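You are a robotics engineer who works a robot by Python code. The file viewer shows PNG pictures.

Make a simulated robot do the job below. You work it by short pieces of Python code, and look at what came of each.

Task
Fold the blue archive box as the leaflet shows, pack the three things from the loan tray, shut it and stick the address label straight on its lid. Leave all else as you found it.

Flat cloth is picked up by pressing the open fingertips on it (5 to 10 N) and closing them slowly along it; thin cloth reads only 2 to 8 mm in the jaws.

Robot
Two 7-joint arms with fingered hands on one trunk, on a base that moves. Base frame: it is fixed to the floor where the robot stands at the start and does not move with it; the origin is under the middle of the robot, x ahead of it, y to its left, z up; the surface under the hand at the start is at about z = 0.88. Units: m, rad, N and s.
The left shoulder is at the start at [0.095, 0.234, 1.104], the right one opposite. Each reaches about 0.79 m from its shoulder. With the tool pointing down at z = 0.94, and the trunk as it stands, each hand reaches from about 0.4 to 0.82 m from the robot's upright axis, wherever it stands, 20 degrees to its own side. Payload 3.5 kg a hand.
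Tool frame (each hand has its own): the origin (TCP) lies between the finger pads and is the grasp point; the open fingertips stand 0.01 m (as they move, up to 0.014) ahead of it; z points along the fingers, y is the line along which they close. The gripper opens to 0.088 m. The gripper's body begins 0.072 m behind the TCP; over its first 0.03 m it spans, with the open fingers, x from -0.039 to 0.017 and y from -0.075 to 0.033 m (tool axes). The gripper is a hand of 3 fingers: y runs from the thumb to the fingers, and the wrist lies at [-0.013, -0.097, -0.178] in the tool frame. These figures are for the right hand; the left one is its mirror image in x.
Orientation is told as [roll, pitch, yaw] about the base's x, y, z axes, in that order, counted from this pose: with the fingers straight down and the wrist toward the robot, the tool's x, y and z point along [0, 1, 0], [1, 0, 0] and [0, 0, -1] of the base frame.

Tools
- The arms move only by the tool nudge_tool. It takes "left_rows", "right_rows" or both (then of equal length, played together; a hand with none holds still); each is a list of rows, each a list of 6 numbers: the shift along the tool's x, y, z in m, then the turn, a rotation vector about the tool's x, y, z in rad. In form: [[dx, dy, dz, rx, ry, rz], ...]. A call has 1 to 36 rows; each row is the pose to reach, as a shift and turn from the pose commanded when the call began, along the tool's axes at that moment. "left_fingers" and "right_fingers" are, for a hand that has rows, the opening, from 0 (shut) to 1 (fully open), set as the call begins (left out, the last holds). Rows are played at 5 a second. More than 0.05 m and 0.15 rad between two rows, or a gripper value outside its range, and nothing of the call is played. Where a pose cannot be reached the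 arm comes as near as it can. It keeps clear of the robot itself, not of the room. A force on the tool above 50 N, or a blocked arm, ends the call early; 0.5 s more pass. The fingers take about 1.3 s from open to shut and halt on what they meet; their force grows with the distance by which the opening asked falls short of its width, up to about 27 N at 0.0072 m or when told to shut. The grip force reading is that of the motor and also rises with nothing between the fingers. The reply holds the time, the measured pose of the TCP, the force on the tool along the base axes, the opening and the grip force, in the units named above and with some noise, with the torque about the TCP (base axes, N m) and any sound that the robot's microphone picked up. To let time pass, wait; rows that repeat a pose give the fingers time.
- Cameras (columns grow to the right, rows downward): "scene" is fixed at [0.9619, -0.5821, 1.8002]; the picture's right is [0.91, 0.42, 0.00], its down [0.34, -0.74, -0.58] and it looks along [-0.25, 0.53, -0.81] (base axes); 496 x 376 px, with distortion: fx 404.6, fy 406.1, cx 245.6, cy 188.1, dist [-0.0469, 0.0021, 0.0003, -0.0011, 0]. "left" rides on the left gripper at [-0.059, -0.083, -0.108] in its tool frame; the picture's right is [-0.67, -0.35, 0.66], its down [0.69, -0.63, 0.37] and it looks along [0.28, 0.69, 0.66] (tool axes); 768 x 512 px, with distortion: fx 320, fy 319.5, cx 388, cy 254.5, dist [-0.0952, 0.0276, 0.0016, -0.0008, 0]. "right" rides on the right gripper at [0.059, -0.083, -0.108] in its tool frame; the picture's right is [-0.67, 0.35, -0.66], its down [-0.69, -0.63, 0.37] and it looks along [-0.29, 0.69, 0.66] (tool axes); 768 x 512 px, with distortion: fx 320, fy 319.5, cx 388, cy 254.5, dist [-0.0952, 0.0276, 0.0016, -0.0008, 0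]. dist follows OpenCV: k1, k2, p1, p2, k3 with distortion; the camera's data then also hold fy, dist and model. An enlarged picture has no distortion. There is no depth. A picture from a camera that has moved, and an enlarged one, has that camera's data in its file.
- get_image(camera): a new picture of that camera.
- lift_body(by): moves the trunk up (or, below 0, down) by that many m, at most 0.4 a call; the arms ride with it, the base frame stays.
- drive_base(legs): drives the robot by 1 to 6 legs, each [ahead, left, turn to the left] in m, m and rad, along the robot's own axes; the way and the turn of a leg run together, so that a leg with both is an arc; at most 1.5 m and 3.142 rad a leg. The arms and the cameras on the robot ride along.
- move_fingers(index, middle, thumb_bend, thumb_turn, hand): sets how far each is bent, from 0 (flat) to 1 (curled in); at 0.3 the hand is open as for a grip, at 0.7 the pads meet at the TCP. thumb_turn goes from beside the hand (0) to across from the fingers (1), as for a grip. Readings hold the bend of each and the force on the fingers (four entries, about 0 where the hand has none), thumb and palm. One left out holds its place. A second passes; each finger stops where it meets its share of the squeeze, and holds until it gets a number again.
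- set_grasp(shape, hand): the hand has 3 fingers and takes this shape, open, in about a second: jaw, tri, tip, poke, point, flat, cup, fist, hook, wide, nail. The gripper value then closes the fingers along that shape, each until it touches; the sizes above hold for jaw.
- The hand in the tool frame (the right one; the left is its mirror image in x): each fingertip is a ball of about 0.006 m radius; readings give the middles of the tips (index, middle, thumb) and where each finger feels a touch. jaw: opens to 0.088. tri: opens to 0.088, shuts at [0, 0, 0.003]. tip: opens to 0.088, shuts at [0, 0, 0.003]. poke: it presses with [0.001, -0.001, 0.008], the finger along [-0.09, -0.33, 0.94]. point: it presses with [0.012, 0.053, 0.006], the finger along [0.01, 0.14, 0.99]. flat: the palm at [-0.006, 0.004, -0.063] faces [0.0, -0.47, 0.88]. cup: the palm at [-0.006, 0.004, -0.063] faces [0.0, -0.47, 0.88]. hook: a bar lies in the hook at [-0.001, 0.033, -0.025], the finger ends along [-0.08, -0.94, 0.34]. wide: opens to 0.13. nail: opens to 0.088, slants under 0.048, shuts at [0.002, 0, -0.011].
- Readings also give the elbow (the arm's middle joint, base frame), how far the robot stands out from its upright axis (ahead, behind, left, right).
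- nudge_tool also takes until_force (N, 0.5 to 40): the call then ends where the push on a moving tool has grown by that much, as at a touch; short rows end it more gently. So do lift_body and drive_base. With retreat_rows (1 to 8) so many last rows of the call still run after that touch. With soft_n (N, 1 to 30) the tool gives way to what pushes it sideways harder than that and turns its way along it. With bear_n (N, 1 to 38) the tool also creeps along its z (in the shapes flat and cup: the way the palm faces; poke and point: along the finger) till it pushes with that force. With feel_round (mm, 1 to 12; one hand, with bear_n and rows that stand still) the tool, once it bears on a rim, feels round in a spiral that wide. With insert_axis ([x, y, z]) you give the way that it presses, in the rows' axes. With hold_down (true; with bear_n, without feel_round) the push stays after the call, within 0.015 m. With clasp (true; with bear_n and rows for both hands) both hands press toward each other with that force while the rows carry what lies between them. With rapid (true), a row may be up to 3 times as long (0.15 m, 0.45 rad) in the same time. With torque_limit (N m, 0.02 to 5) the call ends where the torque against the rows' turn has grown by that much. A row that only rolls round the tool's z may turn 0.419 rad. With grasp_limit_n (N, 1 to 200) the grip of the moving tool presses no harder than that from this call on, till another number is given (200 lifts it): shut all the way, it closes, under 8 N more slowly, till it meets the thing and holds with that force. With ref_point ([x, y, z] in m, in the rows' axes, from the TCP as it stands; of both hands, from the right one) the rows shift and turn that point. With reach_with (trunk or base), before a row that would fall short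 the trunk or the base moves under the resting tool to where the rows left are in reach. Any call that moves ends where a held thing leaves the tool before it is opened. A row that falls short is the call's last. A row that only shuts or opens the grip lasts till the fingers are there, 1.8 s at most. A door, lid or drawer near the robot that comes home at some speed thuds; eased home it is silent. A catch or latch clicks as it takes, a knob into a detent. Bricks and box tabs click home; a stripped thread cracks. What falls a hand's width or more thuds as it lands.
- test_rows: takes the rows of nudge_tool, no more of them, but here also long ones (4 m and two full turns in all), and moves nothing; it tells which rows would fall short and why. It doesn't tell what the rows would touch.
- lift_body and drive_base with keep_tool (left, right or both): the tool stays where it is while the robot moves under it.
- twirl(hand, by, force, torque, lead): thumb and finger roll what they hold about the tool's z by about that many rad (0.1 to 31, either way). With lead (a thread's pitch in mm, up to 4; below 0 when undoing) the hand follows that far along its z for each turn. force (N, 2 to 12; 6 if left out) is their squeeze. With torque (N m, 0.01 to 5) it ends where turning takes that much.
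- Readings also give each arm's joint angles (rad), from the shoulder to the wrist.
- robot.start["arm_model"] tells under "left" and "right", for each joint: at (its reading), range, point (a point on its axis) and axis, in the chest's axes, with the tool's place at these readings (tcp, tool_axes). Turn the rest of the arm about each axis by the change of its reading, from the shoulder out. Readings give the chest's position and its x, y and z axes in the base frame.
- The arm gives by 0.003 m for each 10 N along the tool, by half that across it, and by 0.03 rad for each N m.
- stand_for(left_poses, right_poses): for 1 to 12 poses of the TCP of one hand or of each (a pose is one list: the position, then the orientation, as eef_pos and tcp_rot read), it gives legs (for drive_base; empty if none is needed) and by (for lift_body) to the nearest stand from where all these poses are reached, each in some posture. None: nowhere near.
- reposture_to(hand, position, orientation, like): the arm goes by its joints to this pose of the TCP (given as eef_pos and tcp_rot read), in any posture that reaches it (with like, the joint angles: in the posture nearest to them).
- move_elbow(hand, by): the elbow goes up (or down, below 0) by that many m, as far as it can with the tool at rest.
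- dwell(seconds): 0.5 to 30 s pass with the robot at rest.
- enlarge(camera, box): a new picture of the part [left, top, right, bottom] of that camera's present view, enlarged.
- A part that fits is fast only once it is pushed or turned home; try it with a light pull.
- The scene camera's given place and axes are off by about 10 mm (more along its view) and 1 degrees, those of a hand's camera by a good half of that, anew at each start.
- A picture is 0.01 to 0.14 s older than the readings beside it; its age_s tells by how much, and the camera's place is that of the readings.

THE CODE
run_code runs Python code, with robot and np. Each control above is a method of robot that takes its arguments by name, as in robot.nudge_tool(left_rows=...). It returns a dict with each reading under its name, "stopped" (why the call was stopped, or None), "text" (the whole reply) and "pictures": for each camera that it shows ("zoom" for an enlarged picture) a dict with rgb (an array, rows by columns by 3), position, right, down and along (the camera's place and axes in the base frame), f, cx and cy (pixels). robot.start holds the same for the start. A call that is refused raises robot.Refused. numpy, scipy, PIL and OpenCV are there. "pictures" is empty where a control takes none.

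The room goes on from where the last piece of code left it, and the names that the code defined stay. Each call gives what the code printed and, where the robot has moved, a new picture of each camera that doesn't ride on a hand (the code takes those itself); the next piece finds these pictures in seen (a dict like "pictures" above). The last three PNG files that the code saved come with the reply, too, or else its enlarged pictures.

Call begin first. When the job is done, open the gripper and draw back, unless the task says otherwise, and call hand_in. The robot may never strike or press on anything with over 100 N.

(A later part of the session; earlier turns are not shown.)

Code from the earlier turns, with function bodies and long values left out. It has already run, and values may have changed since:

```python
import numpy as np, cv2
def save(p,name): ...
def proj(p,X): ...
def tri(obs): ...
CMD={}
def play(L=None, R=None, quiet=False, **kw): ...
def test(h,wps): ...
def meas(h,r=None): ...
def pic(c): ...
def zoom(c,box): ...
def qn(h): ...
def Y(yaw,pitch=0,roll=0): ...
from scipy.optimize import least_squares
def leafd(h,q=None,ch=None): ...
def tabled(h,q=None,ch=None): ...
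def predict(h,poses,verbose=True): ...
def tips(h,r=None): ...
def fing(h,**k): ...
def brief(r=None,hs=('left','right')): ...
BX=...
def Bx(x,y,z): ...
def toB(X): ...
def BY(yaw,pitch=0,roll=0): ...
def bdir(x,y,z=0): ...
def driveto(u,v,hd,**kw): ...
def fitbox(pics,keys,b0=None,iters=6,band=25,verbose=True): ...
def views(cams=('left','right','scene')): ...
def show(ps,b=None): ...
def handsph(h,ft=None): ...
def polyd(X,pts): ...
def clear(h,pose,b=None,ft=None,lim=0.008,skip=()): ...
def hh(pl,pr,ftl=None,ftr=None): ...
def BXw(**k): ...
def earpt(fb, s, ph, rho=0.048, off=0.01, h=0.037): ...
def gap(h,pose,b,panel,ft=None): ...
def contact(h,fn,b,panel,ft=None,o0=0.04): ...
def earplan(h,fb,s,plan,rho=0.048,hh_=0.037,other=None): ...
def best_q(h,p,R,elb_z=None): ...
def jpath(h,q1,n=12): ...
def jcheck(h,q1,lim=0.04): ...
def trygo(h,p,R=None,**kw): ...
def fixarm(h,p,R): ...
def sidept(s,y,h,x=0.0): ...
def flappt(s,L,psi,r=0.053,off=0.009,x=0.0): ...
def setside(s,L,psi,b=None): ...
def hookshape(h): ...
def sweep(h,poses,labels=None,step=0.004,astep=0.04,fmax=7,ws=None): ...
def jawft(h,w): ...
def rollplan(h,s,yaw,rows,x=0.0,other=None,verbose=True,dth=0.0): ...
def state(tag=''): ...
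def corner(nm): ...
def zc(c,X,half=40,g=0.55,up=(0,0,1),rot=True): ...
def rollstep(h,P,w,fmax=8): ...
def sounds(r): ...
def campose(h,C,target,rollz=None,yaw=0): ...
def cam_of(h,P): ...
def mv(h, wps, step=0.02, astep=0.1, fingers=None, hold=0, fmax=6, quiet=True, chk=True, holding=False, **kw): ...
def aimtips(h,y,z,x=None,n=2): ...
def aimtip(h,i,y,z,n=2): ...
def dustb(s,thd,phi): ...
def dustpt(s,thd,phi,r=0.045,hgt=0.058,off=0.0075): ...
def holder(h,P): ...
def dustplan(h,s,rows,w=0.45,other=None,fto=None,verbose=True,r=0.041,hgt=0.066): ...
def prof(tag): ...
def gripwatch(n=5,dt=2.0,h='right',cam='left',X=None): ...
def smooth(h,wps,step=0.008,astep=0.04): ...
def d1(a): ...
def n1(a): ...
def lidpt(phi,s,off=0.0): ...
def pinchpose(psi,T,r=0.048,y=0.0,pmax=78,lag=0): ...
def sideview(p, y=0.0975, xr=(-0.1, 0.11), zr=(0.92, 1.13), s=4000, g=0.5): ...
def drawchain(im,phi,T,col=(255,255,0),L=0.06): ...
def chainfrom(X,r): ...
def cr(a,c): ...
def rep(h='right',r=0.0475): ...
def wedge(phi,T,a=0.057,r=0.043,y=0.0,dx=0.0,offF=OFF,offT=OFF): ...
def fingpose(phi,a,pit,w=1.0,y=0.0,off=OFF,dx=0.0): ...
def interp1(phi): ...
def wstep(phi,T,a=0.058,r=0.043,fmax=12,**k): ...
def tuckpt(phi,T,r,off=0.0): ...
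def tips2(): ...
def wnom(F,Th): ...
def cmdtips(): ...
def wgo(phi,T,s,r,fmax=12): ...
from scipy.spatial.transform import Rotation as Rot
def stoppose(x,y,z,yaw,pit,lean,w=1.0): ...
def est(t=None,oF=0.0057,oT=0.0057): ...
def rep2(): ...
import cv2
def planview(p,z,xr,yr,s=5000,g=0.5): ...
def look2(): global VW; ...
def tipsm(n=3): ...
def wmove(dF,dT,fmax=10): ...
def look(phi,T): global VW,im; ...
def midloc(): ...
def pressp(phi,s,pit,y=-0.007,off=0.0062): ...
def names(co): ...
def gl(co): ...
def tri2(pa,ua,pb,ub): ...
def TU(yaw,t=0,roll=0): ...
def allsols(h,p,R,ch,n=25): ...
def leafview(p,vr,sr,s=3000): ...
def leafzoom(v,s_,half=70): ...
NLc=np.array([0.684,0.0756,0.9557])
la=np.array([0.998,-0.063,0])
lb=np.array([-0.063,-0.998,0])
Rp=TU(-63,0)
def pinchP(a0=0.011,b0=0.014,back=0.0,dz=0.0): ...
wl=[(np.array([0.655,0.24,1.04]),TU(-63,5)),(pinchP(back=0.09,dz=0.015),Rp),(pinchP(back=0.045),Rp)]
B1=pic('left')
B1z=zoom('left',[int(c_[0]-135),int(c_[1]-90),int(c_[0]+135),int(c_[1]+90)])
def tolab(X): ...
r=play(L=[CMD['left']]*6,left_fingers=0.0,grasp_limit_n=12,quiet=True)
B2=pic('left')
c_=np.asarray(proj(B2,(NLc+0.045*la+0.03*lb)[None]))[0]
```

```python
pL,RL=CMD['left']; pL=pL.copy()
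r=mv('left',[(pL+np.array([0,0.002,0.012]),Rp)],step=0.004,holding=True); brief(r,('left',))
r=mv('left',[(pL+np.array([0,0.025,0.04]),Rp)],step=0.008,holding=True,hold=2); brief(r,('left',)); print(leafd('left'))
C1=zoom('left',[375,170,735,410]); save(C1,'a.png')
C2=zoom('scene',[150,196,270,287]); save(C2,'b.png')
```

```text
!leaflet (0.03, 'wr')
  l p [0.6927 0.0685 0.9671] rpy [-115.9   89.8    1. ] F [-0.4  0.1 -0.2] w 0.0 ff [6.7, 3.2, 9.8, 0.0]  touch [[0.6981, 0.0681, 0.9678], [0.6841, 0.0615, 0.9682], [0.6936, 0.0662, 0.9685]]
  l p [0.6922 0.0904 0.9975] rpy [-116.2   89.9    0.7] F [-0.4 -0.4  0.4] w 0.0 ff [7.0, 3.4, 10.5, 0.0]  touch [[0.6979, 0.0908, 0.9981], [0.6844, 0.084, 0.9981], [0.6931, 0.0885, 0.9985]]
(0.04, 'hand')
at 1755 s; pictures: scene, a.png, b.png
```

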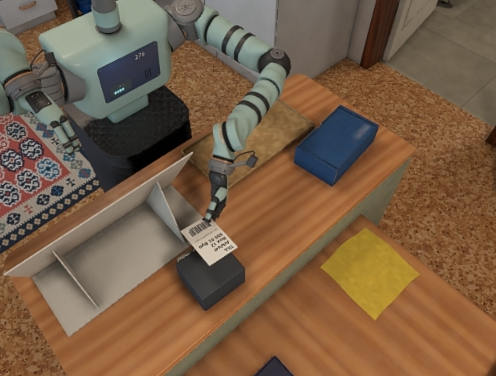

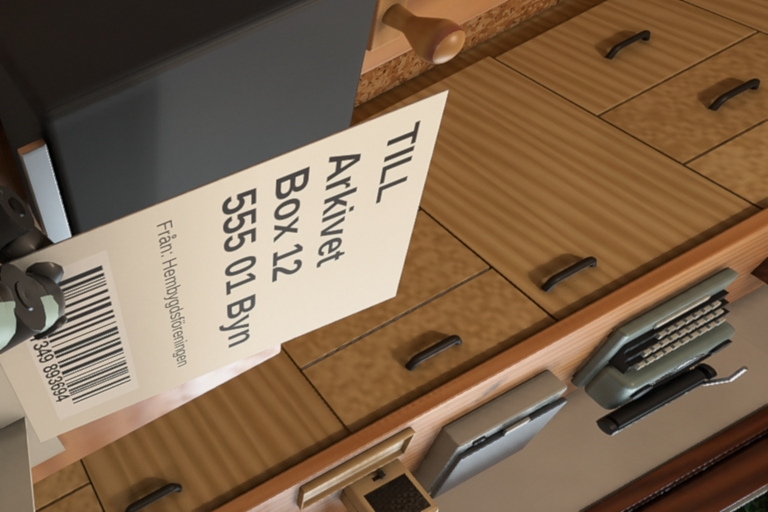

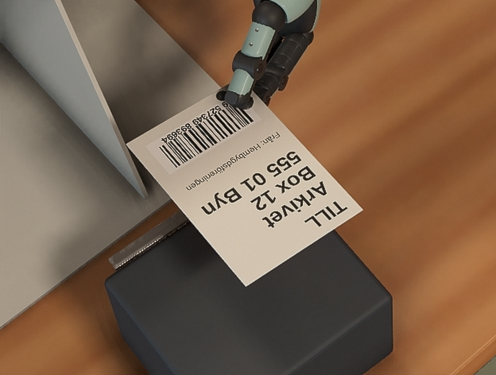

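```python
LW,LH=0.076,0.113
LC={'NL':np.array([-LH/2,LW/2,0]),'FL':np.array([LH/2,LW/2,0]),'FR':np.array([LH/2,-LW/2,0]),'NR':np.array([-LH/2,-LW/2,0])}
def fitlabel(obs,c0,Rl0):
    def f(x):
        Rl=Rot.from_rotvec(x[3:]).as_matrix()@Rl0; out=[]
        for p,k,uv in obs:
            X=c0+x[:3]+Rl@LC[k]; d=np.linalg.norm(X-p['position'])
            out+=list((np.asarray(proj(p,X[None]))[0]-np.array(uv))*d/p['f']*1000)
        return out
    s=least_squares(f,np.zeros(6)); Rl=Rot.from_rotvec(s.x[3:]).as_matrix()@Rl0
    print('resid mm',np.round(s.fun,1)); c=c0+s.x[:3]
    print('centre',c.round(4),'yaw/pitch/roll',Rot.from_matrix(Rl).as_euler('ZYX',degrees=True).round(1))
    return c,Rl
obs=[(C1,'FL',(448,90)),(C1,'FR',(395,296)),(C1,'NR',(41,441)),(C2,'FL',(363,209)),(C2,'FR',(246,286)),(C2,'NR',(126,143))]
for k_,a_,b_ in [('FL',(448,90),(363,209)),('FR',(395,296),(246,286)),('NR',(41,441),(126,143))]: print(k_,tri([(C1,a_),(C2,b_)]))
cL,RLb=fitlabel(obs,np.array([0.738,0.06,1.0]),np.eye(3))
pm,Rm=meas('left'); LT=(Rm.T@(cL-pm),Rm.T@RLb); print(LT)
print('tcp in label frame',RLb.T@(pm-cL))
wl=[(np.array([0.685,0.16,1.03]),Rp),(np.array([0.665,0.27,1.06]),Rp)]
predict('left',wl)
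r=mv('left',wl,step=0.012,holding=True); brief(r,('left',))
```

```text
FL (array([0.79531024, 0.09392854, 1.00483349]), [6.5, 2.4])
FR (array([0.78979757, 0.01867581, 1.01070255]), [5.3, 3.0])
NR (array([0.67652677, 0.02663007, 1.00251029]), [3.2, 1.6])
resid mm [ 0.6 -1.3  0.5 -1.1  0.9 -0.7 -1.4 -0.3 -2.  -0.8 -0.6 -0.5]
centre [0.7359 0.0603 1.0037] yaw/pitch/roll [-4.1 -4.  -4.5]
(array([-0.02531653, -0.00613109,  0.04663208]), array([[-0.85564096, -0.5172616 ,  0.01786008],
       [-0.0683168 ,  0.07866771, -0.99455729],
       [ 0.51304129, -0.8522041 , -0.10264898]]))
tcp in label frame [-0.0460049   0.0271271  -0.00085883]
  pred left leaf (0.074, 'thumb') table (0.122, 'hand') err 0.0003 q [ 1.39  1.17 -1.05  1.93 -1.7   0.82 -0.27]
  l p [0.6639 0.2704 1.0594] rpy [-126.5   89.8   -9.4] F [-0.2  0.2 -0.6] w 0.0 ff [7.0, 3.6, 10.5, 0.0]  touch [[0.6698, 0.2696, 1.0606], [0.6555, 0.2638, 1.0603], [0.6649, 0.2684, 1.0603]]
at 1759 s; pictures: scene
```

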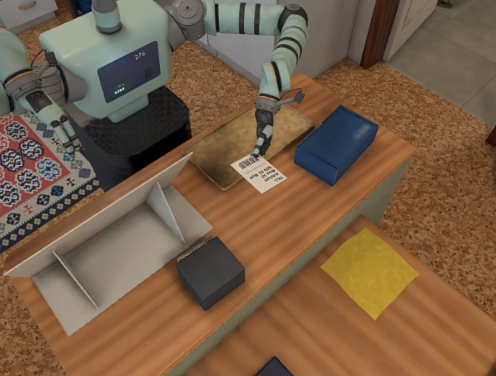

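```python
r=driveto(0.107,0.62,0); brief()
vr_=(Bx(-0.03,-0.16,1.10),BY(35,-8,0))
wr=[(np.array([0.58,0.36,1.18]),Y(10,-10,0)),vr_]
predict('right',wr); print(hh(CMD['left'],vr_))
mv('right',wr); brief()
VW=views()
bf=fitbox(VW,['u','v','yaw'],b0=BXw(u=BX['u']+0.001))
show(VW,bf)
```

```text
robot [0.108 0.63  0.571] 
  l p [0.6599 0.6933 1.0587] rpy [-131.    89.8  -13.4] F [ 0.1  0.5 -0.9] w 0.0 ff [6.1, 3.6, 9.7, 0.1]  touch [[0.665, 0.694, 1.0595], [0.6529, 0.6865, 1.0585], [0.6595, 0.6911, 1.0606]]
  r p [0.4695 0.3546 1.2   ] rpy [ 0.1 -9.9  0.5] F [ 0.  -0.6  0.1] w 0.0361 ff [0.0, 0.0, 0.0, 0.0] 
  pred right leaf (0.133, 'fore2') table (0.26, 'hand') err 0.0001 q [ 1.56  1.38 -1.05  1.66  2.11 -1.16  0.29]
(264, 'mid2', 'idx1')
  l p [0.6598 0.6929 1.059 ] rpy [-127.3   89.8   -9.8] F [-0.6 -0.8  0.4] w 0.0 ff [6.9, 3.9, 10.9, 0.0]  touch [[0.6656, 0.6931, 1.0604], [0.6517, 0.6859, 1.059], [0.6606, 0.691, 1.0597]]
  r p [0.6876 0.3968 1.0999] rpy [-0.1 -7.7 40.2] F [ 0.9 -0.9 -0.2] w 0.0361 ff [0.0, 0.0, 0.1, 0.0] 
{'u': np.float64(0.705), 'v': np.float64(0.5598), 'yaw': 8.0}
at 1766 s; pictures: scene, a.png, b.png, c.png
```

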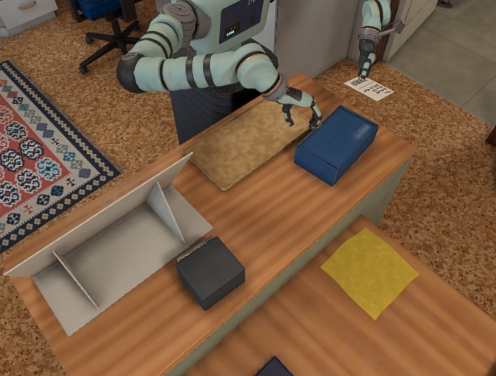

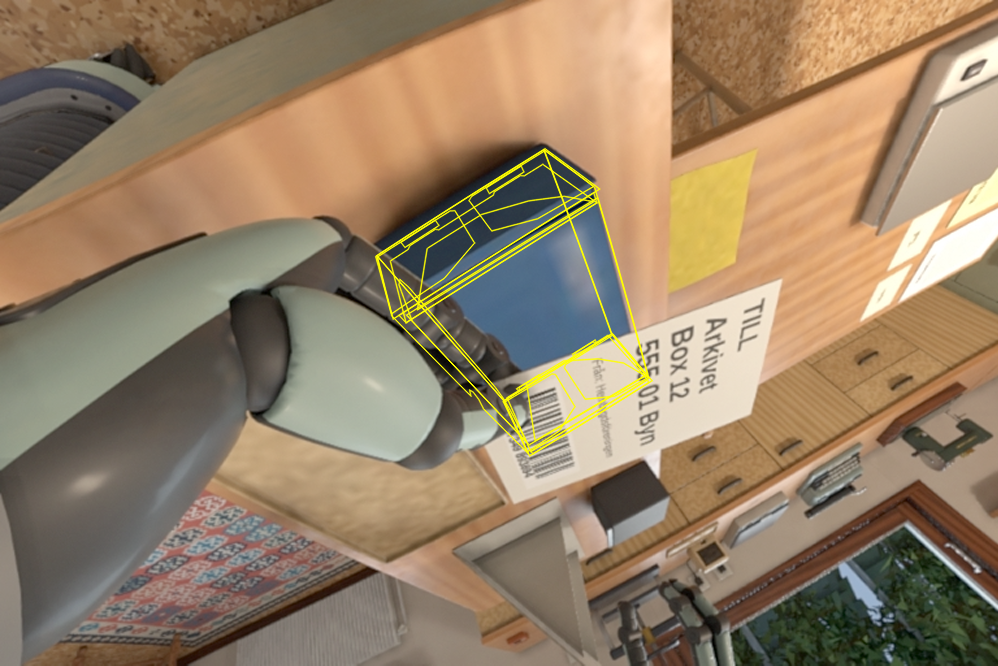

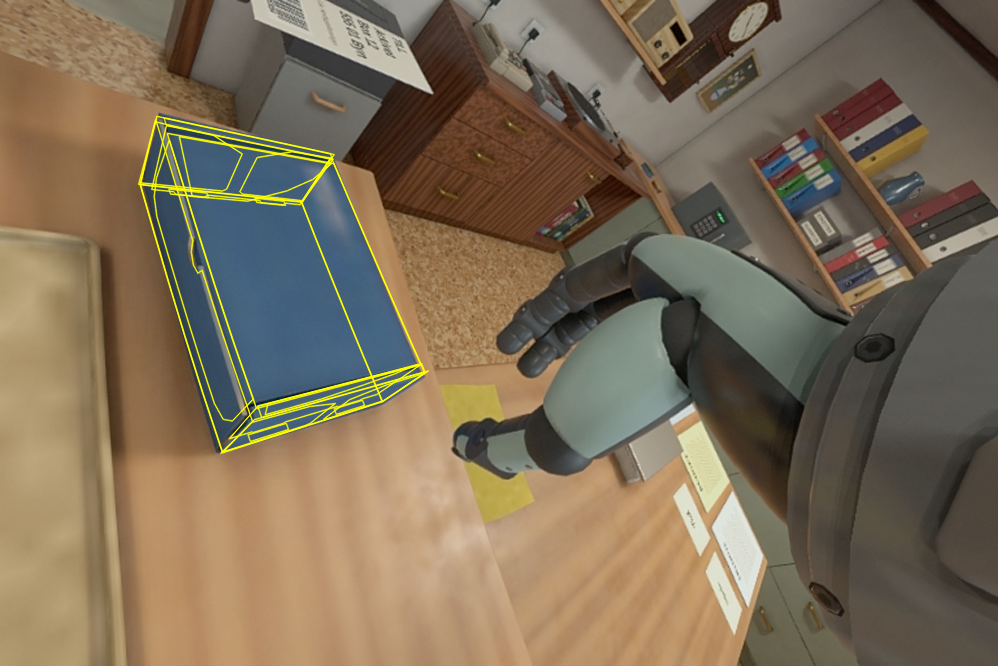

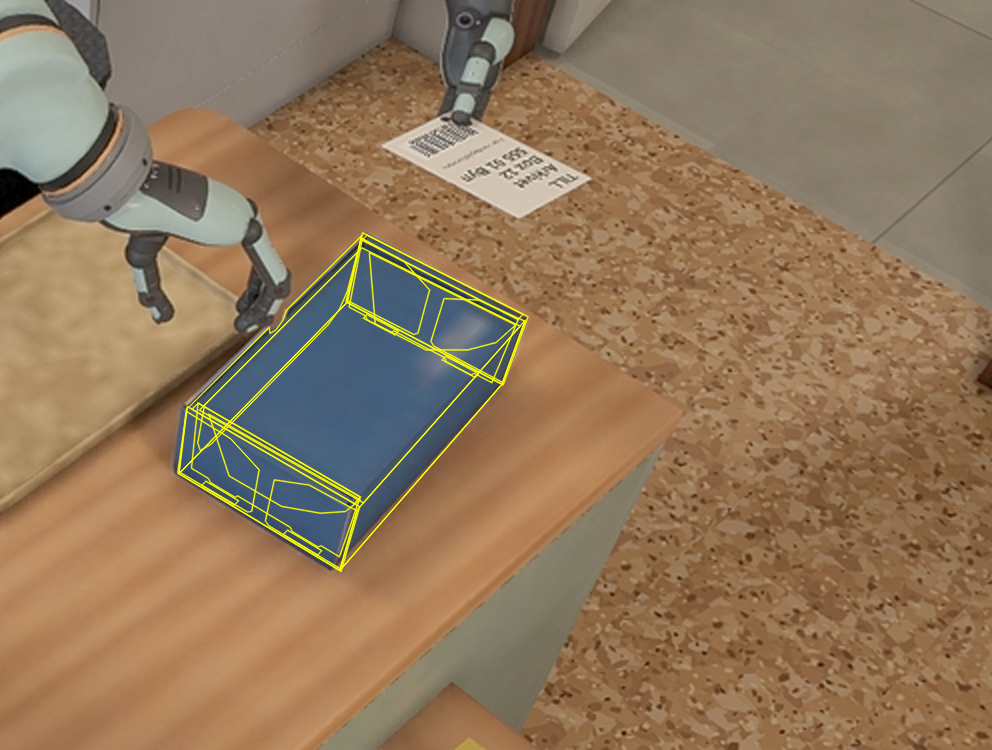

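```python
print(BX['u'],BX['v'],BX['yaw'])
Rz_=zoom('right',[20,70,440,370]); Sz_=zoom('scene',[275,95,395,186])
def grid(im,xr,yr,s):
    for y in np.arange(np.ceil(yr[0]*50)/50,yr[1],0.02):
        c=int(round((yr[1]-y)*s)); cv2.line(im,(c,0),(c,10),(255,255,0),1); cv2.putText(im,'%d'%round(y*1000),(c-10,22),0,0.4,(255,255,0),1)
    return im
xr_,yr_=(-0.085,0.085),(-0.135,0.135)
save(grid(planview(Rz_,0.9505,xr_,yr_,s=4000),xr_,yr_,4000),'a.png'); save(grid(planview(Sz_,0.9505,xr_,yr_,s=4000),xr_,yr_,4000),'b.png')
```

```text
0.7009400865221416 0.5604704622298 5.4
at 1766 s; pictures: a.png, b.png
```

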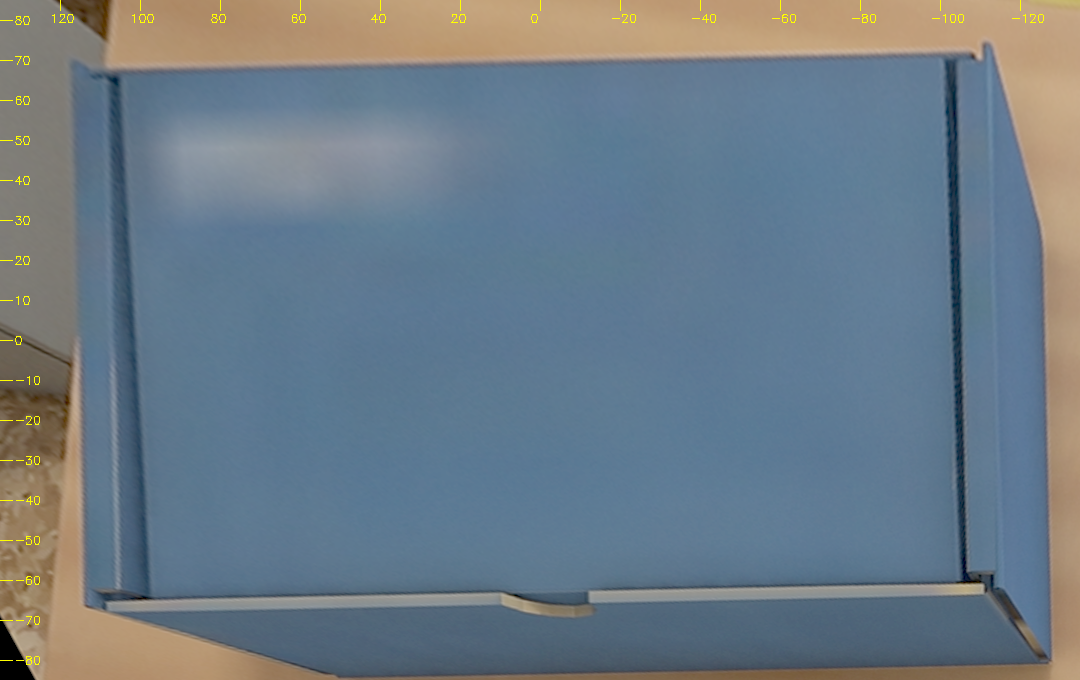

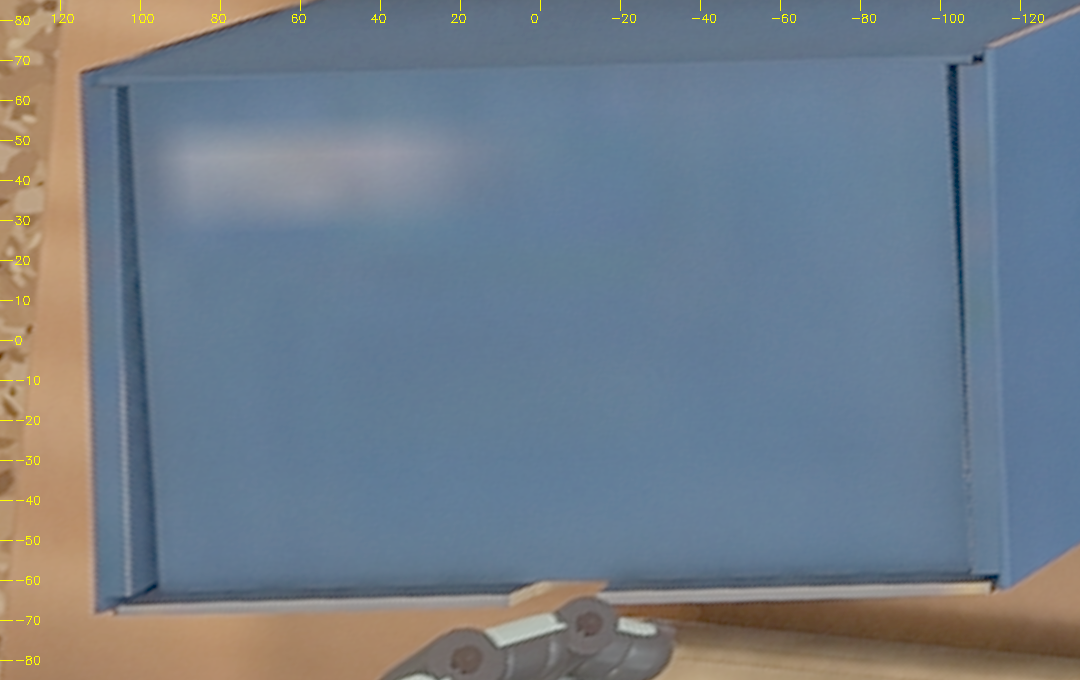

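```python
c_=Bx(0.0015,0.0003,0); BX.update(u=float(c_[0]),v=float(c_[1]),yaw=6.7,lid=91.5,T=88)
def Rbox(): return np.column_stack([bdir(1,0),bdir(0,1),[0,0,1.]])
XFAR=0.001+LH/2; YC=-0.020
def labpose(tilt,h=0.0,roll=0.0,dx=0.0,dy=0.0,dyaw=0.0,zfar=0.9515):
    Rl=Rbox()@Rot.from_euler('ZYX',[dyaw,tilt,roll],degrees=True).as_matrix()
    far=Bx(XFAR+dx,YC+dy,zfar+h); c=far-Rl@np.array([LH/2,0,0]); return c,Rl
def handfor(c,Rl):
    R=Rl@LT[1].T; return c-R@LT[0],R
ftc=np.array(r['left_fingertips']) if 'left_fingertips' in r else None
bcl=BXw()
for tl in [8,10,12,14,16,18]:
    p=handfor(*labpose(tl)); print(tl,toB(p[0]).round(4),clear('left',p,bcl,None,lim=0.012))
ph_=handfor(*labpose(12,h=0.035)); predict('left',[ph_,handfor(*labpose(14))]); print(hh(ph_,CMD['right']))
r=mv('left',[ph_],step=0.012,astep=0.06,holding=True,hold=2); brief(r,('left',))
C1=zoom('left',[330,150,690,390]); C2=zoom('scene',[285,85,385,161]); C3=zoom('right',[30,40,390,280])
save(C1,'a.png'); save(C2,'b.png'); save(C3,'c.png')
c0,Rl0=labpose(12,h=0.035)
for p in (C1,C2,C3): print({k:np.asarray(proj(p,(c0+Rl0@v)[None]))[0].round(0).tolist() for k,v in LC.items()})
```

```text
8 [-0.0441  0.0071  0.9649] {'F': ('mid1', -8), 'lid': ('idx0', -4), 'T': ('idx0', -3)}
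10 [-0.0436  0.0071  0.9685] {'F': ('mid1', -5), 'lid': ('idx0', 0), 'T': ('mid1', 1)}
12 [-0.0429  0.0071  0.972 ] {'F': ('mid0', -1), 'lid': ('mid1', 4), 'T': ('mid1', 5)}
14 [-0.0422  0.0071  0.9755] {'F': ('mid0', 3), 'lid': ('mid1', 8), 'T': ('mid1', 9)}
16 [-0.0413  0.0071  0.9789] {'F': ('mid0', 7)}
18 [-0.0403  0.0071  0.9824] {'F': ('mid0', 12)}
  pred left leaf (0.422, 'thumb') table (0.087, 'hand') err 0.0 q [ 1.53  0.72 -1.22  1.72 -2.03  1.    0.26]
(162, 'th2', 'idx2')
  l p [0.6583 0.5615 1.0084] rpy [ 42.3  73.6 169.4] F [-0.   1.1  0.5] w 0.0 ff [6.5, 3.4, 10.0, 0.0]  touch [[0.6634, 0.5619, 1.0075], [0.6521, 0.554, 1.0101], [0.6602, 0.5594, 1.0094]]
{'NL': [63.0, 320.0], 'FL': [554.0, 126.0], 'FR': [499.0, 336.0], 'NR': [143.0, 484.0]}
{'NL': [221.0, 115.0], 'FL': [379.0, 235.0], 'FR': [305.0, 313.0], 'NR': [144.0, 187.0]}
{'NL': [349.0, 199.0], 'FL': [569.0, 278.0], 'FR': [623.0, 404.0], 'NR': [414.0, 378.0]}
at 1769 s; pictures: scene, a.png, b.png, c.png
```

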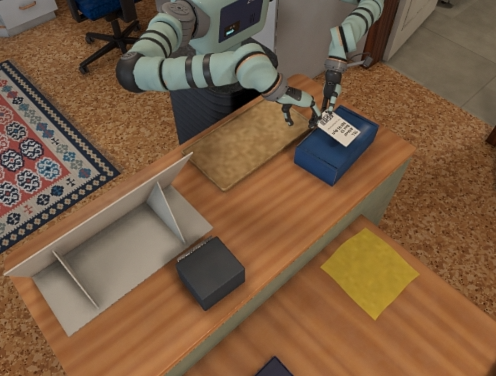

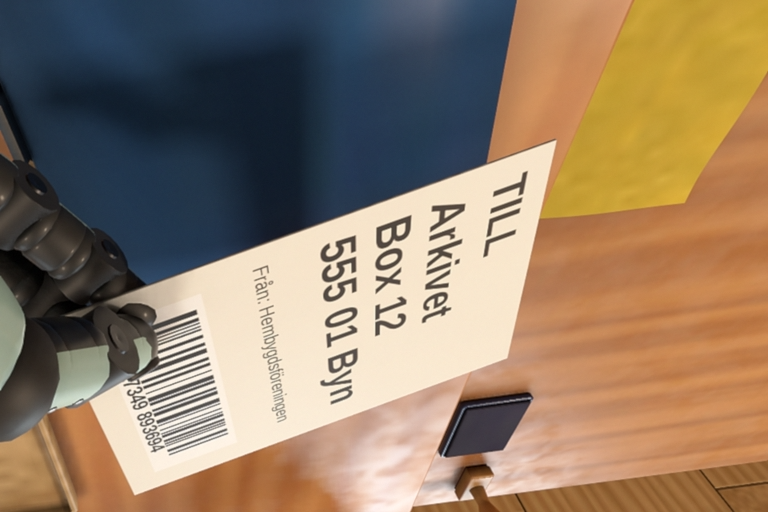

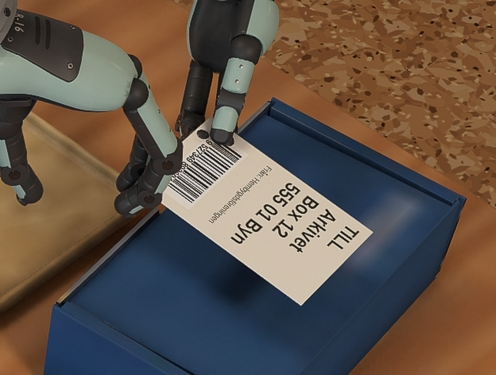

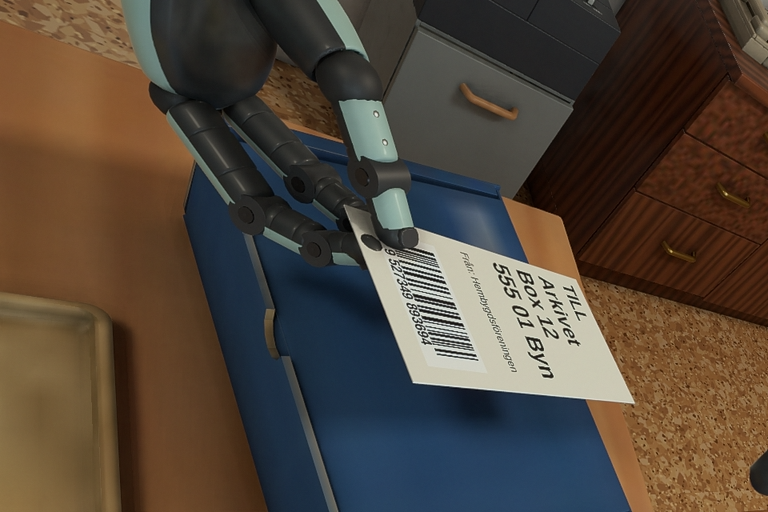

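```python
obs=[(C1,'FL',(556,140)),(C1,'FR',(507,358)),(C1,'NR',(135,494)),(C2,'FL',(372,232)),(C2,'FR',(301,305)),(C3,'NL',(344,204)),(C3,'FL',(572,274)),(C3,'FR',(633,403)),(C3,'NR',(413,383))]
cL,RLb=fitlabel(obs,c0,Rl0)
print('in box frame',toB(cL).round(4),Rot.from_matrix(Rbox().T@RLb).as_euler('ZYX',degrees=True).round(1),'planned',toB(c0).round(4))
print('cmd-meas',(CMD['left'][0]-meas('left')[0]).round(4),np.degrees(Rot.from_matrix(CMD['left'][1]@meas('left')[1].T).as_rotvec()).round(2))
pm,Rm=CMD['left']; LT=(Rm.T@(cL-pm),Rm.T@RLb)
for tl in [13,14,15,16]:
    p=handfor(*labpose(tl)); print(tl,toB(p[0]).round(4),clear('left',p,bcl,None,lim=0.012))
pLay=handfor(*labpose(15))
wR=0.42; ftr=jawft('right',wR)
for yaw,pit in [(90,0),(80,0),(85,-3)]:
    Rr=BY(yaw,pit,0); pr_=(Bx(0.046,YC,0.9515+0.003+0.006)-Rr@np.array([0.002,0,0.003]),Rr)
    print(yaw,[toB(pr_[0]+Rr@f).round(4).tolist() for f in ftr],hh(pLay,pr_,None,ftr)); predict('right',[(pr_[0]+np.array([0,0,0.05]),Rr),pr_])
```

```text
resid mm [-0.6  1.6 -0.6  0.3  1.1  0.3  2.3 -0.5  1.4  0.6 -0.7  0.  -0.1  1.6
 -1.2 -0.9 -0.4 -0.2]
centre [0.7053 0.5387 1.0011] yaw/pitch/roll [ 6.9  9.7 -1.9]
in box frame [ 3.0000e-04 -2.2400e-02  1.0011e+00] [ 0.2  9.7 -1.9] planned [ 0.0022 -0.02    0.9982]
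cmd-meas [ 0.0006  0.0015 -0.0014] [-0.27  0.16  0.23]
13 [-0.04    0.0098  0.9735] {'F': ('mid0', 2), 'lid': ('mid1', 7), 'T': ('mid1', 8)}
14 [-0.0396  0.0098  0.9752] {'F': ('mid0', 5), 'lid': ('mid1', 9), 'T': ('mid0', 10)}
15 [-0.0392  0.0098  0.9769] {'F': ('mid0', 7), 'lid': ('mid1', 11)}
16 [-0.0387  0.0098  0.9786] {'F': ('mid0', 9)}
90 [[0.043, 0.0041, 0.9605], [0.057, 0.0045, 0.9605], [0.048, -0.0446, 0.9615]] (65, 'idx2', 'idx1')
  pred right leaf (0.206, 'fore') table (0.125, 'hand') err 0.0003 q [ 1.65  0.44 -1.04  0.42  2.55 -1.81 -0.82]
80 [[0.0472, 0.0043, 0.9605], [0.0611, 0.0022, 0.9605], [0.0437, -0.0446, 0.9615]] (70, 'idx2', 'idx2')
  pred right leaf (0.176, 'fore') table (0.125, 'hand') err 0.0001 q [ 1.58  0.58 -1.04  0.72  2.42 -1.6  -0.62]
85 [[0.0451, 0.0042, 0.9618], [0.0591, 0.0034, 0.9618], [0.0458, -0.0447, 0.9602]] (67, 'idx2', 'idx2')
  pred right leaf (0.181, 'fore') table (0.125, 'hand') err 0.0001 q [ 1.59  0.53 -1.01  0.61  2.5  -1.68 -0.74]
at 1769 s; pictures: none, as the robot has not moved
```

```python
r=mv('left',[handfor(*labpose(14,h=0.006))],step=0.006,astep=0.04,holding=True,hold=2); brief(r,('left',))
Rr=BY(85,0,0)
def rpress(x=0.0485,y=YC+0.002,z=0.9605): return (Bx(x,y,z)-Rr@np.array([0.002,0,0.003]),Rr)
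wr=[(Bx(0.0,-0.11,1.07),BY(60,-4,0)),rpress(z=1.02,y=YC-0.02)]
predict('right',wr); print([hh(CMD['left'],p,None,ftr) for p in wr])
mv('right',wr,fingers=wR); brief()
c0,Rl0=labpose(14,h=0.006)
def labzoom(c,half):
    p=pic(c); q=np.asarray(proj(p,c0[None]))[0]; Wd,Hd=(496,376) if c=='scene' else (768,512)
    hw=int(half*Wd/Hd); x0=int(np.clip(q[0]-hw,0,Wd-2*hw)); y0=int(np.clip(q[1]-half,0,Hd-2*half))
    return zoom(c,[x0,y0,x0+2*hw,y0+2*half])
C1=labzoom('left',135); C2=labzoom('scene',36); C3=labzoom('right',135)
save(C1,'a.png'); save(C2,'b.png'); save(C3,'c.png')
for p in (C1,C2,C3): print({k:np.asarray(proj(p,(c0+Rl0@v)[None]))[0].round(0).tolist() for k,v in LC.items()})
```

```text
l p [0.6607 0.5659 0.982 ] rpy [ 41.7  68.8 168.4] F [ 0.3 -0.3  0.4] w 0.0 ff [6.2, 3.5, 9.6, 0.1]  touch [[0.6664, 0.5668, 0.9813], [0.6548, 0.5575, 0.985], [0.6624, 0.5646, 0.9822]]
  pred right leaf (0.099, 'fore') table (0.185, 'hand') err 0.0001 q [ 1.72  0.53 -1.02  0.47  2.57 -1.87 -0.67]
[(120, 'th1', 'idx2'), (82, 'th1', 'idx2')]
  l p [0.6605 0.5662 0.9824] rpy [ 41.7  68.8 168.4] F [0.3 0.7 0.8] w 0.0 ff [6.2, 3.4, 9.6, 0.0]  touch [[0.6654, 0.5683, 0.9813], [0.6547, 0.5585, 0.9854], [0.662, 0.5642, 0.9827]]
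  r p [0.7592 0.5258 1.0233] rpy [-0.1 -0.1 91.5] F [0.5 0.1 0.3] w 0.0372 ff [0.1, 0.0, 0.0, 0.0] 
{'NL': [135.0, 234.0], 'FL': [578.0, 73.0], 'FR': [534.0, 262.0], 'NR': [210.0, 382.0]}
{'NL': [209.0, 89.0], 'FL': [370.0, 219.0], 'FR': [293.0, 300.0], 'NR': [128.0, 164.0]}
{'NL': [344.0, 64.0], 'FL': [538.0, 293.0], 'FR': [461.0, 450.0], 'NR': [164.0, 202.0]}
at 1774 s; pictures: scene, a.png, b.png, c.png
```

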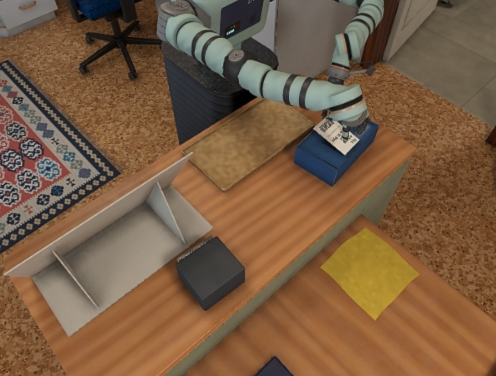

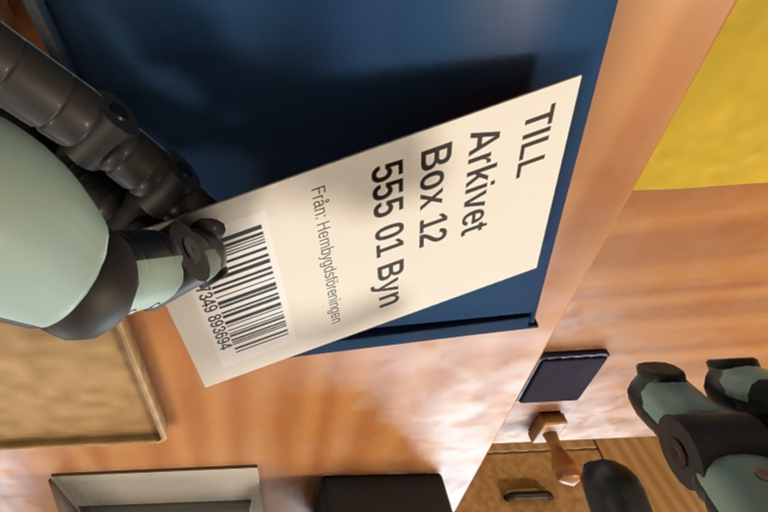

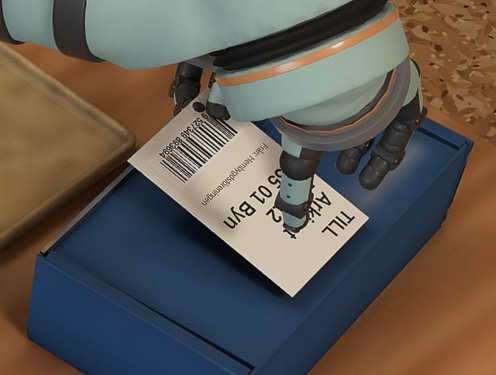

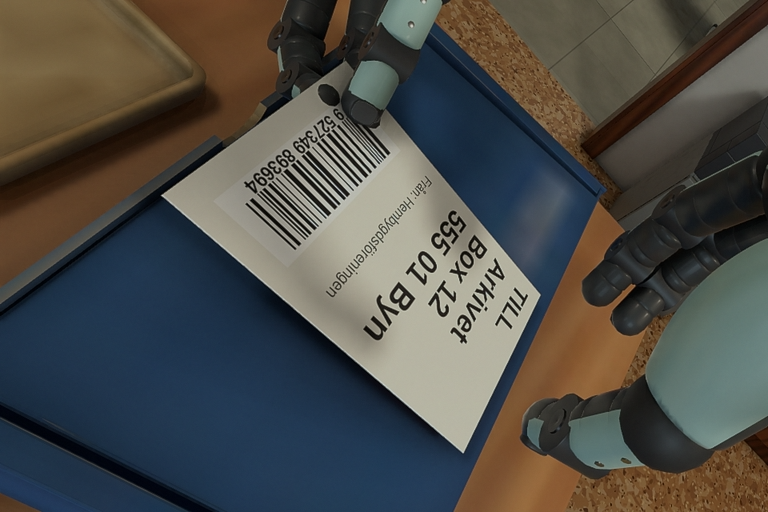

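```python
obs=[(C1,'FL',(582,75)),(C1,'FR',(537,267)),(C1,'NR',(206,387)),(C2,'FL',(369,217)),(C2,'FR',(292,297)),(C2,'NR',(128,161)),(C3,'NL',(345,62)),(C3,'FL',(540,294)),(C3,'FR',(463,452)),(C3,'NR',(162,196))]
cL,RLb=fitlabel(obs,c0,Rl0)
print('in box frame',toB(cL).round(4),Rot.from_matrix(Rbox().T@RLb).as_euler('ZYX',degrees=True).round(1),'planned',toB(c0).round(4))
print({k:toB(cL+RLb@v).round(4).tolist() for k,v in LC.items()})
pm,Rm=CMD['left']; LT=(Rm.T@(cL-pm),Rm.T@RLb)
pLay=handfor(*labpose(14.5,h=-0.0005)); print(clear('left',pLay,bcl,None,lim=0.012),(pLay[0]-CMD['left'][0]).round(4))
r=mv('left',[pLay],step=0.002,astep=0.02,holding=True,hold=2); brief(r,('left',)); print(sounds(r))
c0,Rl0=labpose(14.5)
C1=labzoom('left',135); C3=labzoom('right',150)
xr2,yr2=(-0.02,0.085),(-0.125,0.06)
save(grid(planview(C1,0.9515,xr2,yr2,s=5000),xr2,yr2,5000),'a.png'); save(grid(planview(C3,0.9515,xr2,yr2,s=5000),xr2,yr2,5000),'b.png')
```

```text
resid mm [-0.5  0.7 -0.5  0.6  0.6 -0.2  0.5  0.3  0.2  0.   0.1  0.2  0.1  0.1
 -0.3 -0.6 -0.3 -0.7  0.5  0.2]
centre [0.7071 0.5413 0.9726] yaw/pitch/roll [ 6.2 13.6 -0.7]
in box frame [ 0.0024 -0.02    0.9726] [-0.5 13.6 -0.7] planned [ 0.0027 -0.02    0.9712]
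{'NL': [-0.0523, 0.0185, 0.9855], 'FL': [0.0576, 0.0175, 0.9588], 'FR': [0.0571, -0.0585, 0.9597], 'NR': [-0.0528, -0.0575, 0.9863]}
{'F': ('mid0', 5), 'lid': ('mid1', 9), 'T': ('mid0', 10)} [ 0.0004 -0.0003 -0.0065]
  l p [0.6604 0.5637 0.9746] rpy [ 40.6  67.8 167.8] F [ 0.  -0.9  0.2] w 0.0 ff [6.0, 3.6, 9.7, 0.0]  touch [[0.6652, 0.5662, 0.9739], [0.6547, 0.556, 0.9774], [0.6613, 0.5613, 0.9745]]
[]
at 1775 s; pictures: scene, a.png, b.png
```

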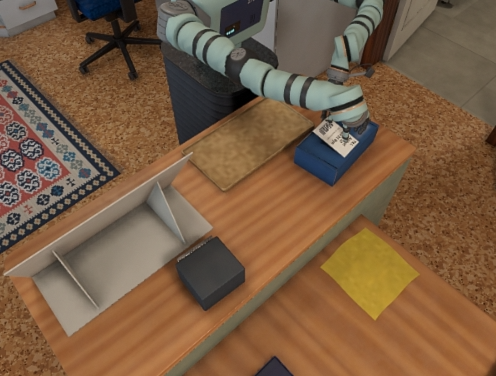

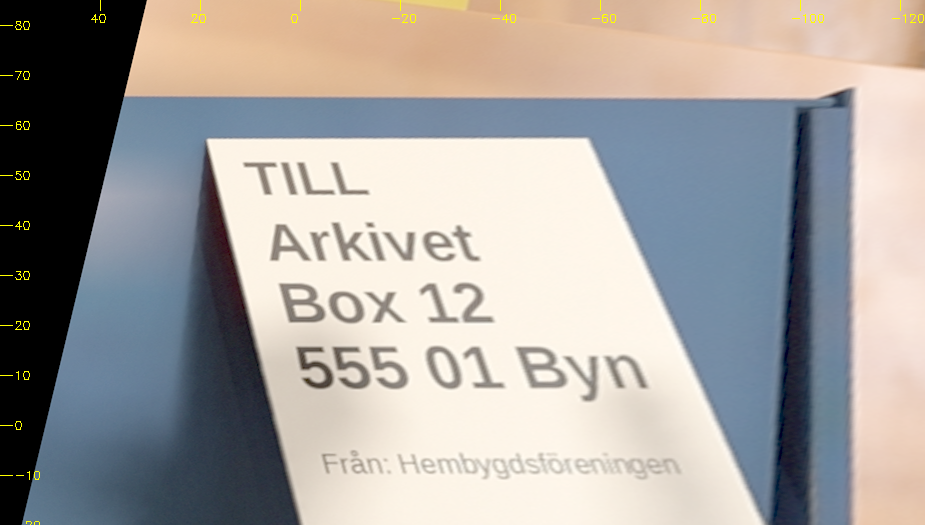

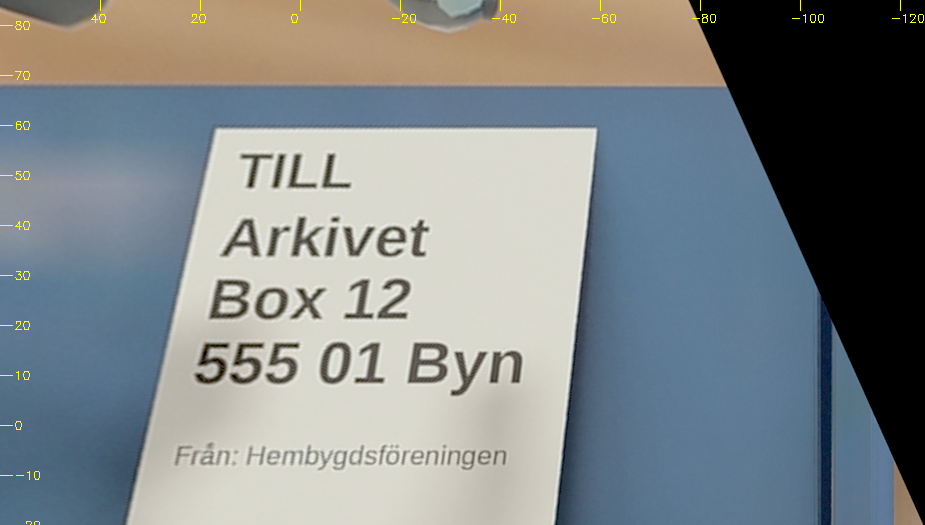

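```python
pLay=handfor(*labpose(14.5,h=-0.0015,dx=-0.0012))
r=mv('left',[pLay],step=0.002,astep=0.02,holding=True,hold=1); brief(r,('left',))
wr=[rpress(z=0.985),rpress(z=0.968)]
predict('right',wr); print([hh(CMD['left'],p,None,ftr) for p in wr])
r=mv('right',wr,step=0.008,hold=2); print(np.round([toB(t_) for t_ in tips('right')],4),r['right_finger forces'])
C3=pic('right'); save(C3,'a.png'); C1=labzoom('left',150); save(C1,'b.png')
```

```text
l p [0.6595 0.5648 0.9743] rpy [ 40.6  67.9 167.7] F [ 0.4 -0.3  0.7] w 0.0 ff [5.9, 3.7, 9.8, 0.0]  touch [[0.6639, 0.5654, 0.9733], [0.6533, 0.5568, 0.9762], [0.6611, 0.5633, 0.9744]]
  pred right leaf (0.195, 'fore') table (0.133, 'hand') err 0.0003 q [ 1.62  0.5  -0.99  0.55  2.46 -1.74 -0.71]
[(73, 'idx2', 'idx2'), (71, 'idx2', 'idx2')]
[[ 0.0484  0.0069  0.9675]
 [ 0.0618  0.0059  0.9674]
 [ 0.0477 -0.0418  0.9682]] [0.0, 0.0, 0.0, 0.0, 0.1, 0.1]
at 1779 s; pictures: scene, a.png, b.png
```

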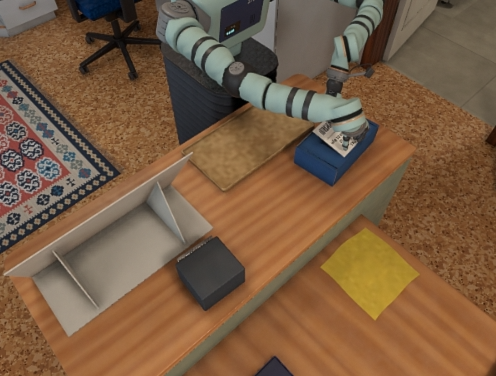

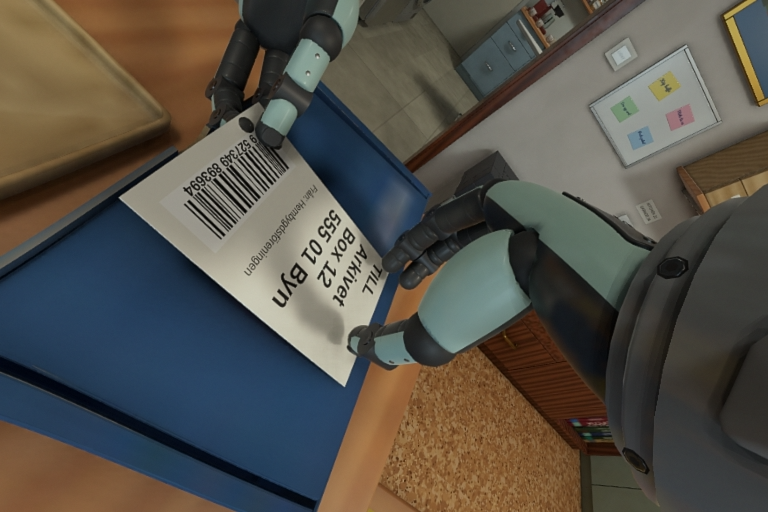

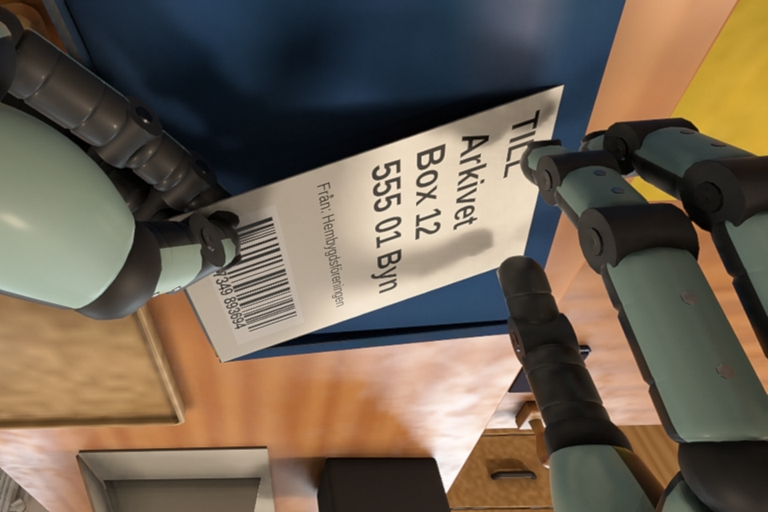

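```python
for z_ in np.arange(0.964,0.952,-0.0012):
    r=mv('right',[rpress(z=z_)],step=0.003,hold=1)
    ff=r['right_finger forces']; print(round(z_,4),ff,[toB(t_)[2].round(4) for t_ in tips('right')],'L',r['left_finger forces'],sounds(r))
    if sum(ff)>2.6: break
brief()
save(pic('right'),'a.png'); C1=labzoom('left',150); save(C1,'b.png')
```

```text
0.964 [0.0, 0.0, 0.0, 0.1, 0.1, 0.1] [np.float64(0.9639), np.float64(0.9638), np.float64(0.9646)] L [6.0, 3.9, 0.0, 0.0, 9.7, 0.1] []
0.9628 [0.1, 0.0, 0.0, 0.0, 0.0, 0.0] [np.float64(0.9615), np.float64(0.9614), np.float64(0.9623)] L [5.9, 3.8, 0.0, 0.1, 9.6, 0.1] []
0.9616 [0.1, 0.1, 0.1, 0.0, 0.0, 0.0] [np.float64(0.9619), np.float64(0.9618), np.float64(0.9626)] L [5.9, 3.8, 0.1, 0.1, 9.7, 0.0] []
0.9604 [0.3, 0.0, 0.0, 0.0, 0.8, 0.1] [np.float64(0.9628), np.float64(0.9627), np.float64(0.9636)] L [5.8, 3.8, 0.0, 0.0, 9.5, 0.0] []
0.9592 [1.7, 0.0, 0.0, 0.0, 3.6, 0.0] [np.float64(0.9628), np.float64(0.9632), np.float64(0.9629)] L [6.2, 3.9, 0.1, 0.1, 9.4, 0.0] []
  l p [0.6591 0.5648 0.9741] rpy [ 40.6  67.7 167.8] F [ 0.6 -0.5 -1. ] w 0.0 ff [6.2, 3.9, 9.4, 0.0]  touch [[0.6646, 0.5663, 0.9727], [0.6528, 0.5571, 0.9754], [0.6598, 0.5626, 0.9751]]
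  r p [0.7535 0.5482 0.9663] rpy [ 0.   0.  91.6] F [ 0.9 -0.5  5.2] w 0.0352 ff [1.7, 0.0, 3.6, 0.0]  touch [[0.7448, 0.5735, 0.9569], None, [0.7519, 0.5201, 0.9566]]
at 1782 s; pictures: scene, a.png, b.png
```

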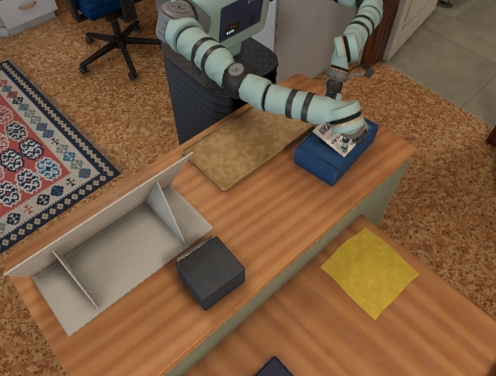

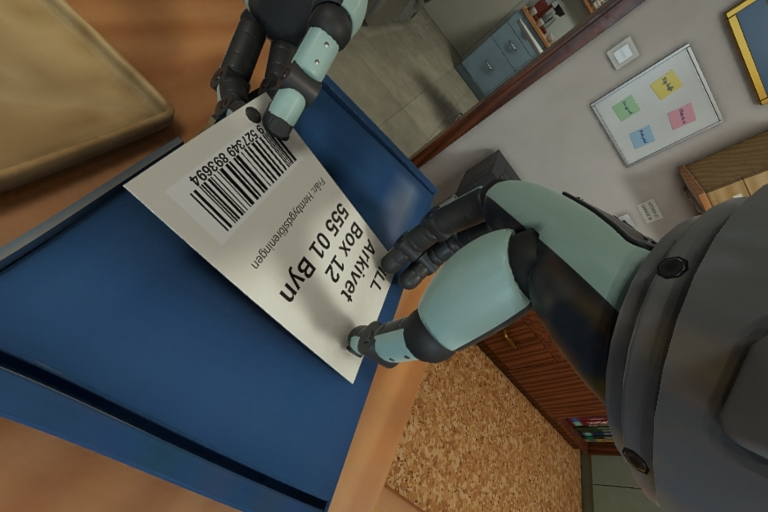

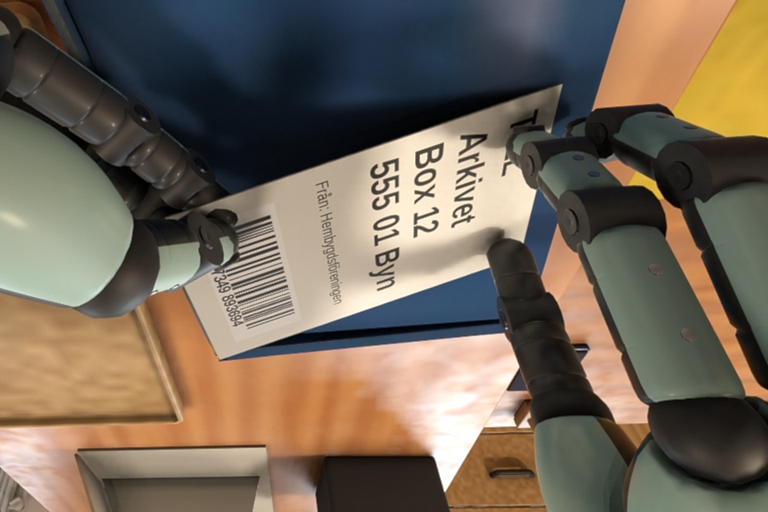

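```python
r=play(R=[CMD['right']]*4,bear_n=4,hold_down=True,quiet=True); brief(r,('right',)); print(r['text'][:400])
r=fing('left',thumb_bend=0.5); brief(r)
print(np.round([toB(t_) for t_ in tips('left')],4), r['left_bend'])
print(clear('left',CMD['left'],bcl,None,lim=0.012))
save(pic('right'),'a.png'); C1=labzoom('left',150); save(C1,'b.png')
```

```text
r p [0.7535 0.5485 0.966 ] rpy [ 0.  -0.1 91.6] F [ 0.7 -0.8  3.5] w 0.0387 ff [3.5, 0.0, 0.1, 0.0]  touch [[0.7449, 0.5741, 0.9561], None, None]
time: 1783.6
left_eef_pos: [0.8227, 0.2769, 0.9744]
left_tcp_rot: [0.708, 1.182, 2.545]
left_ft_force: [-1.5, 0.8, -0.8]
left_mean force: [-0.42, 0.48, -0.5]
left_moment: [0.01, -0.01, 0.02]
left_width: 0.0
left_grasp_force: 12.3
left_shape: jaw
left_bend: [0.71, 0.71, 0.7, 1.0]
left_finger forces: [6.4, 3.7, 0.0, 0.0, 9.7, 0.0]
left_fingertips: [[-0.0039, 0.0015, 0.0028], [0.0091, 0.0031, 0.0032]
  l p [0.6592 0.565  0.9743] rpy [ 40.6  67.7 167.9] F [-0.4 -1.2 -1.3] w 0.0166 ff [0.6, 0.1, 0.1, 0.1]  touch [[0.6649, 0.5654, 0.9751], None, None]
  r p [0.7535 0.5479 0.964 ] rpy [ 0.  -0.2 91.6] F [ 1.  -0.6  4.6] w 0.0354 ff [3.9, 0.1, 1.0, 0.1]  touch [[0.745, 0.5734, 0.9527], None, [0.751, 0.5189, 0.9548]]
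[[-0.0386  0.0089  0.9711]
 [-0.0495  0.002   0.9728]
 [-0.0339  0.0021  1.0006]] [0.7, 0.71, 0.6, 1.0]
{'F': ('mid0', 5), 'lid': ('mid1', 9), 'T': ('mid1', 10)}
at 1785 s; pictures: scene, a.png, b.png
```

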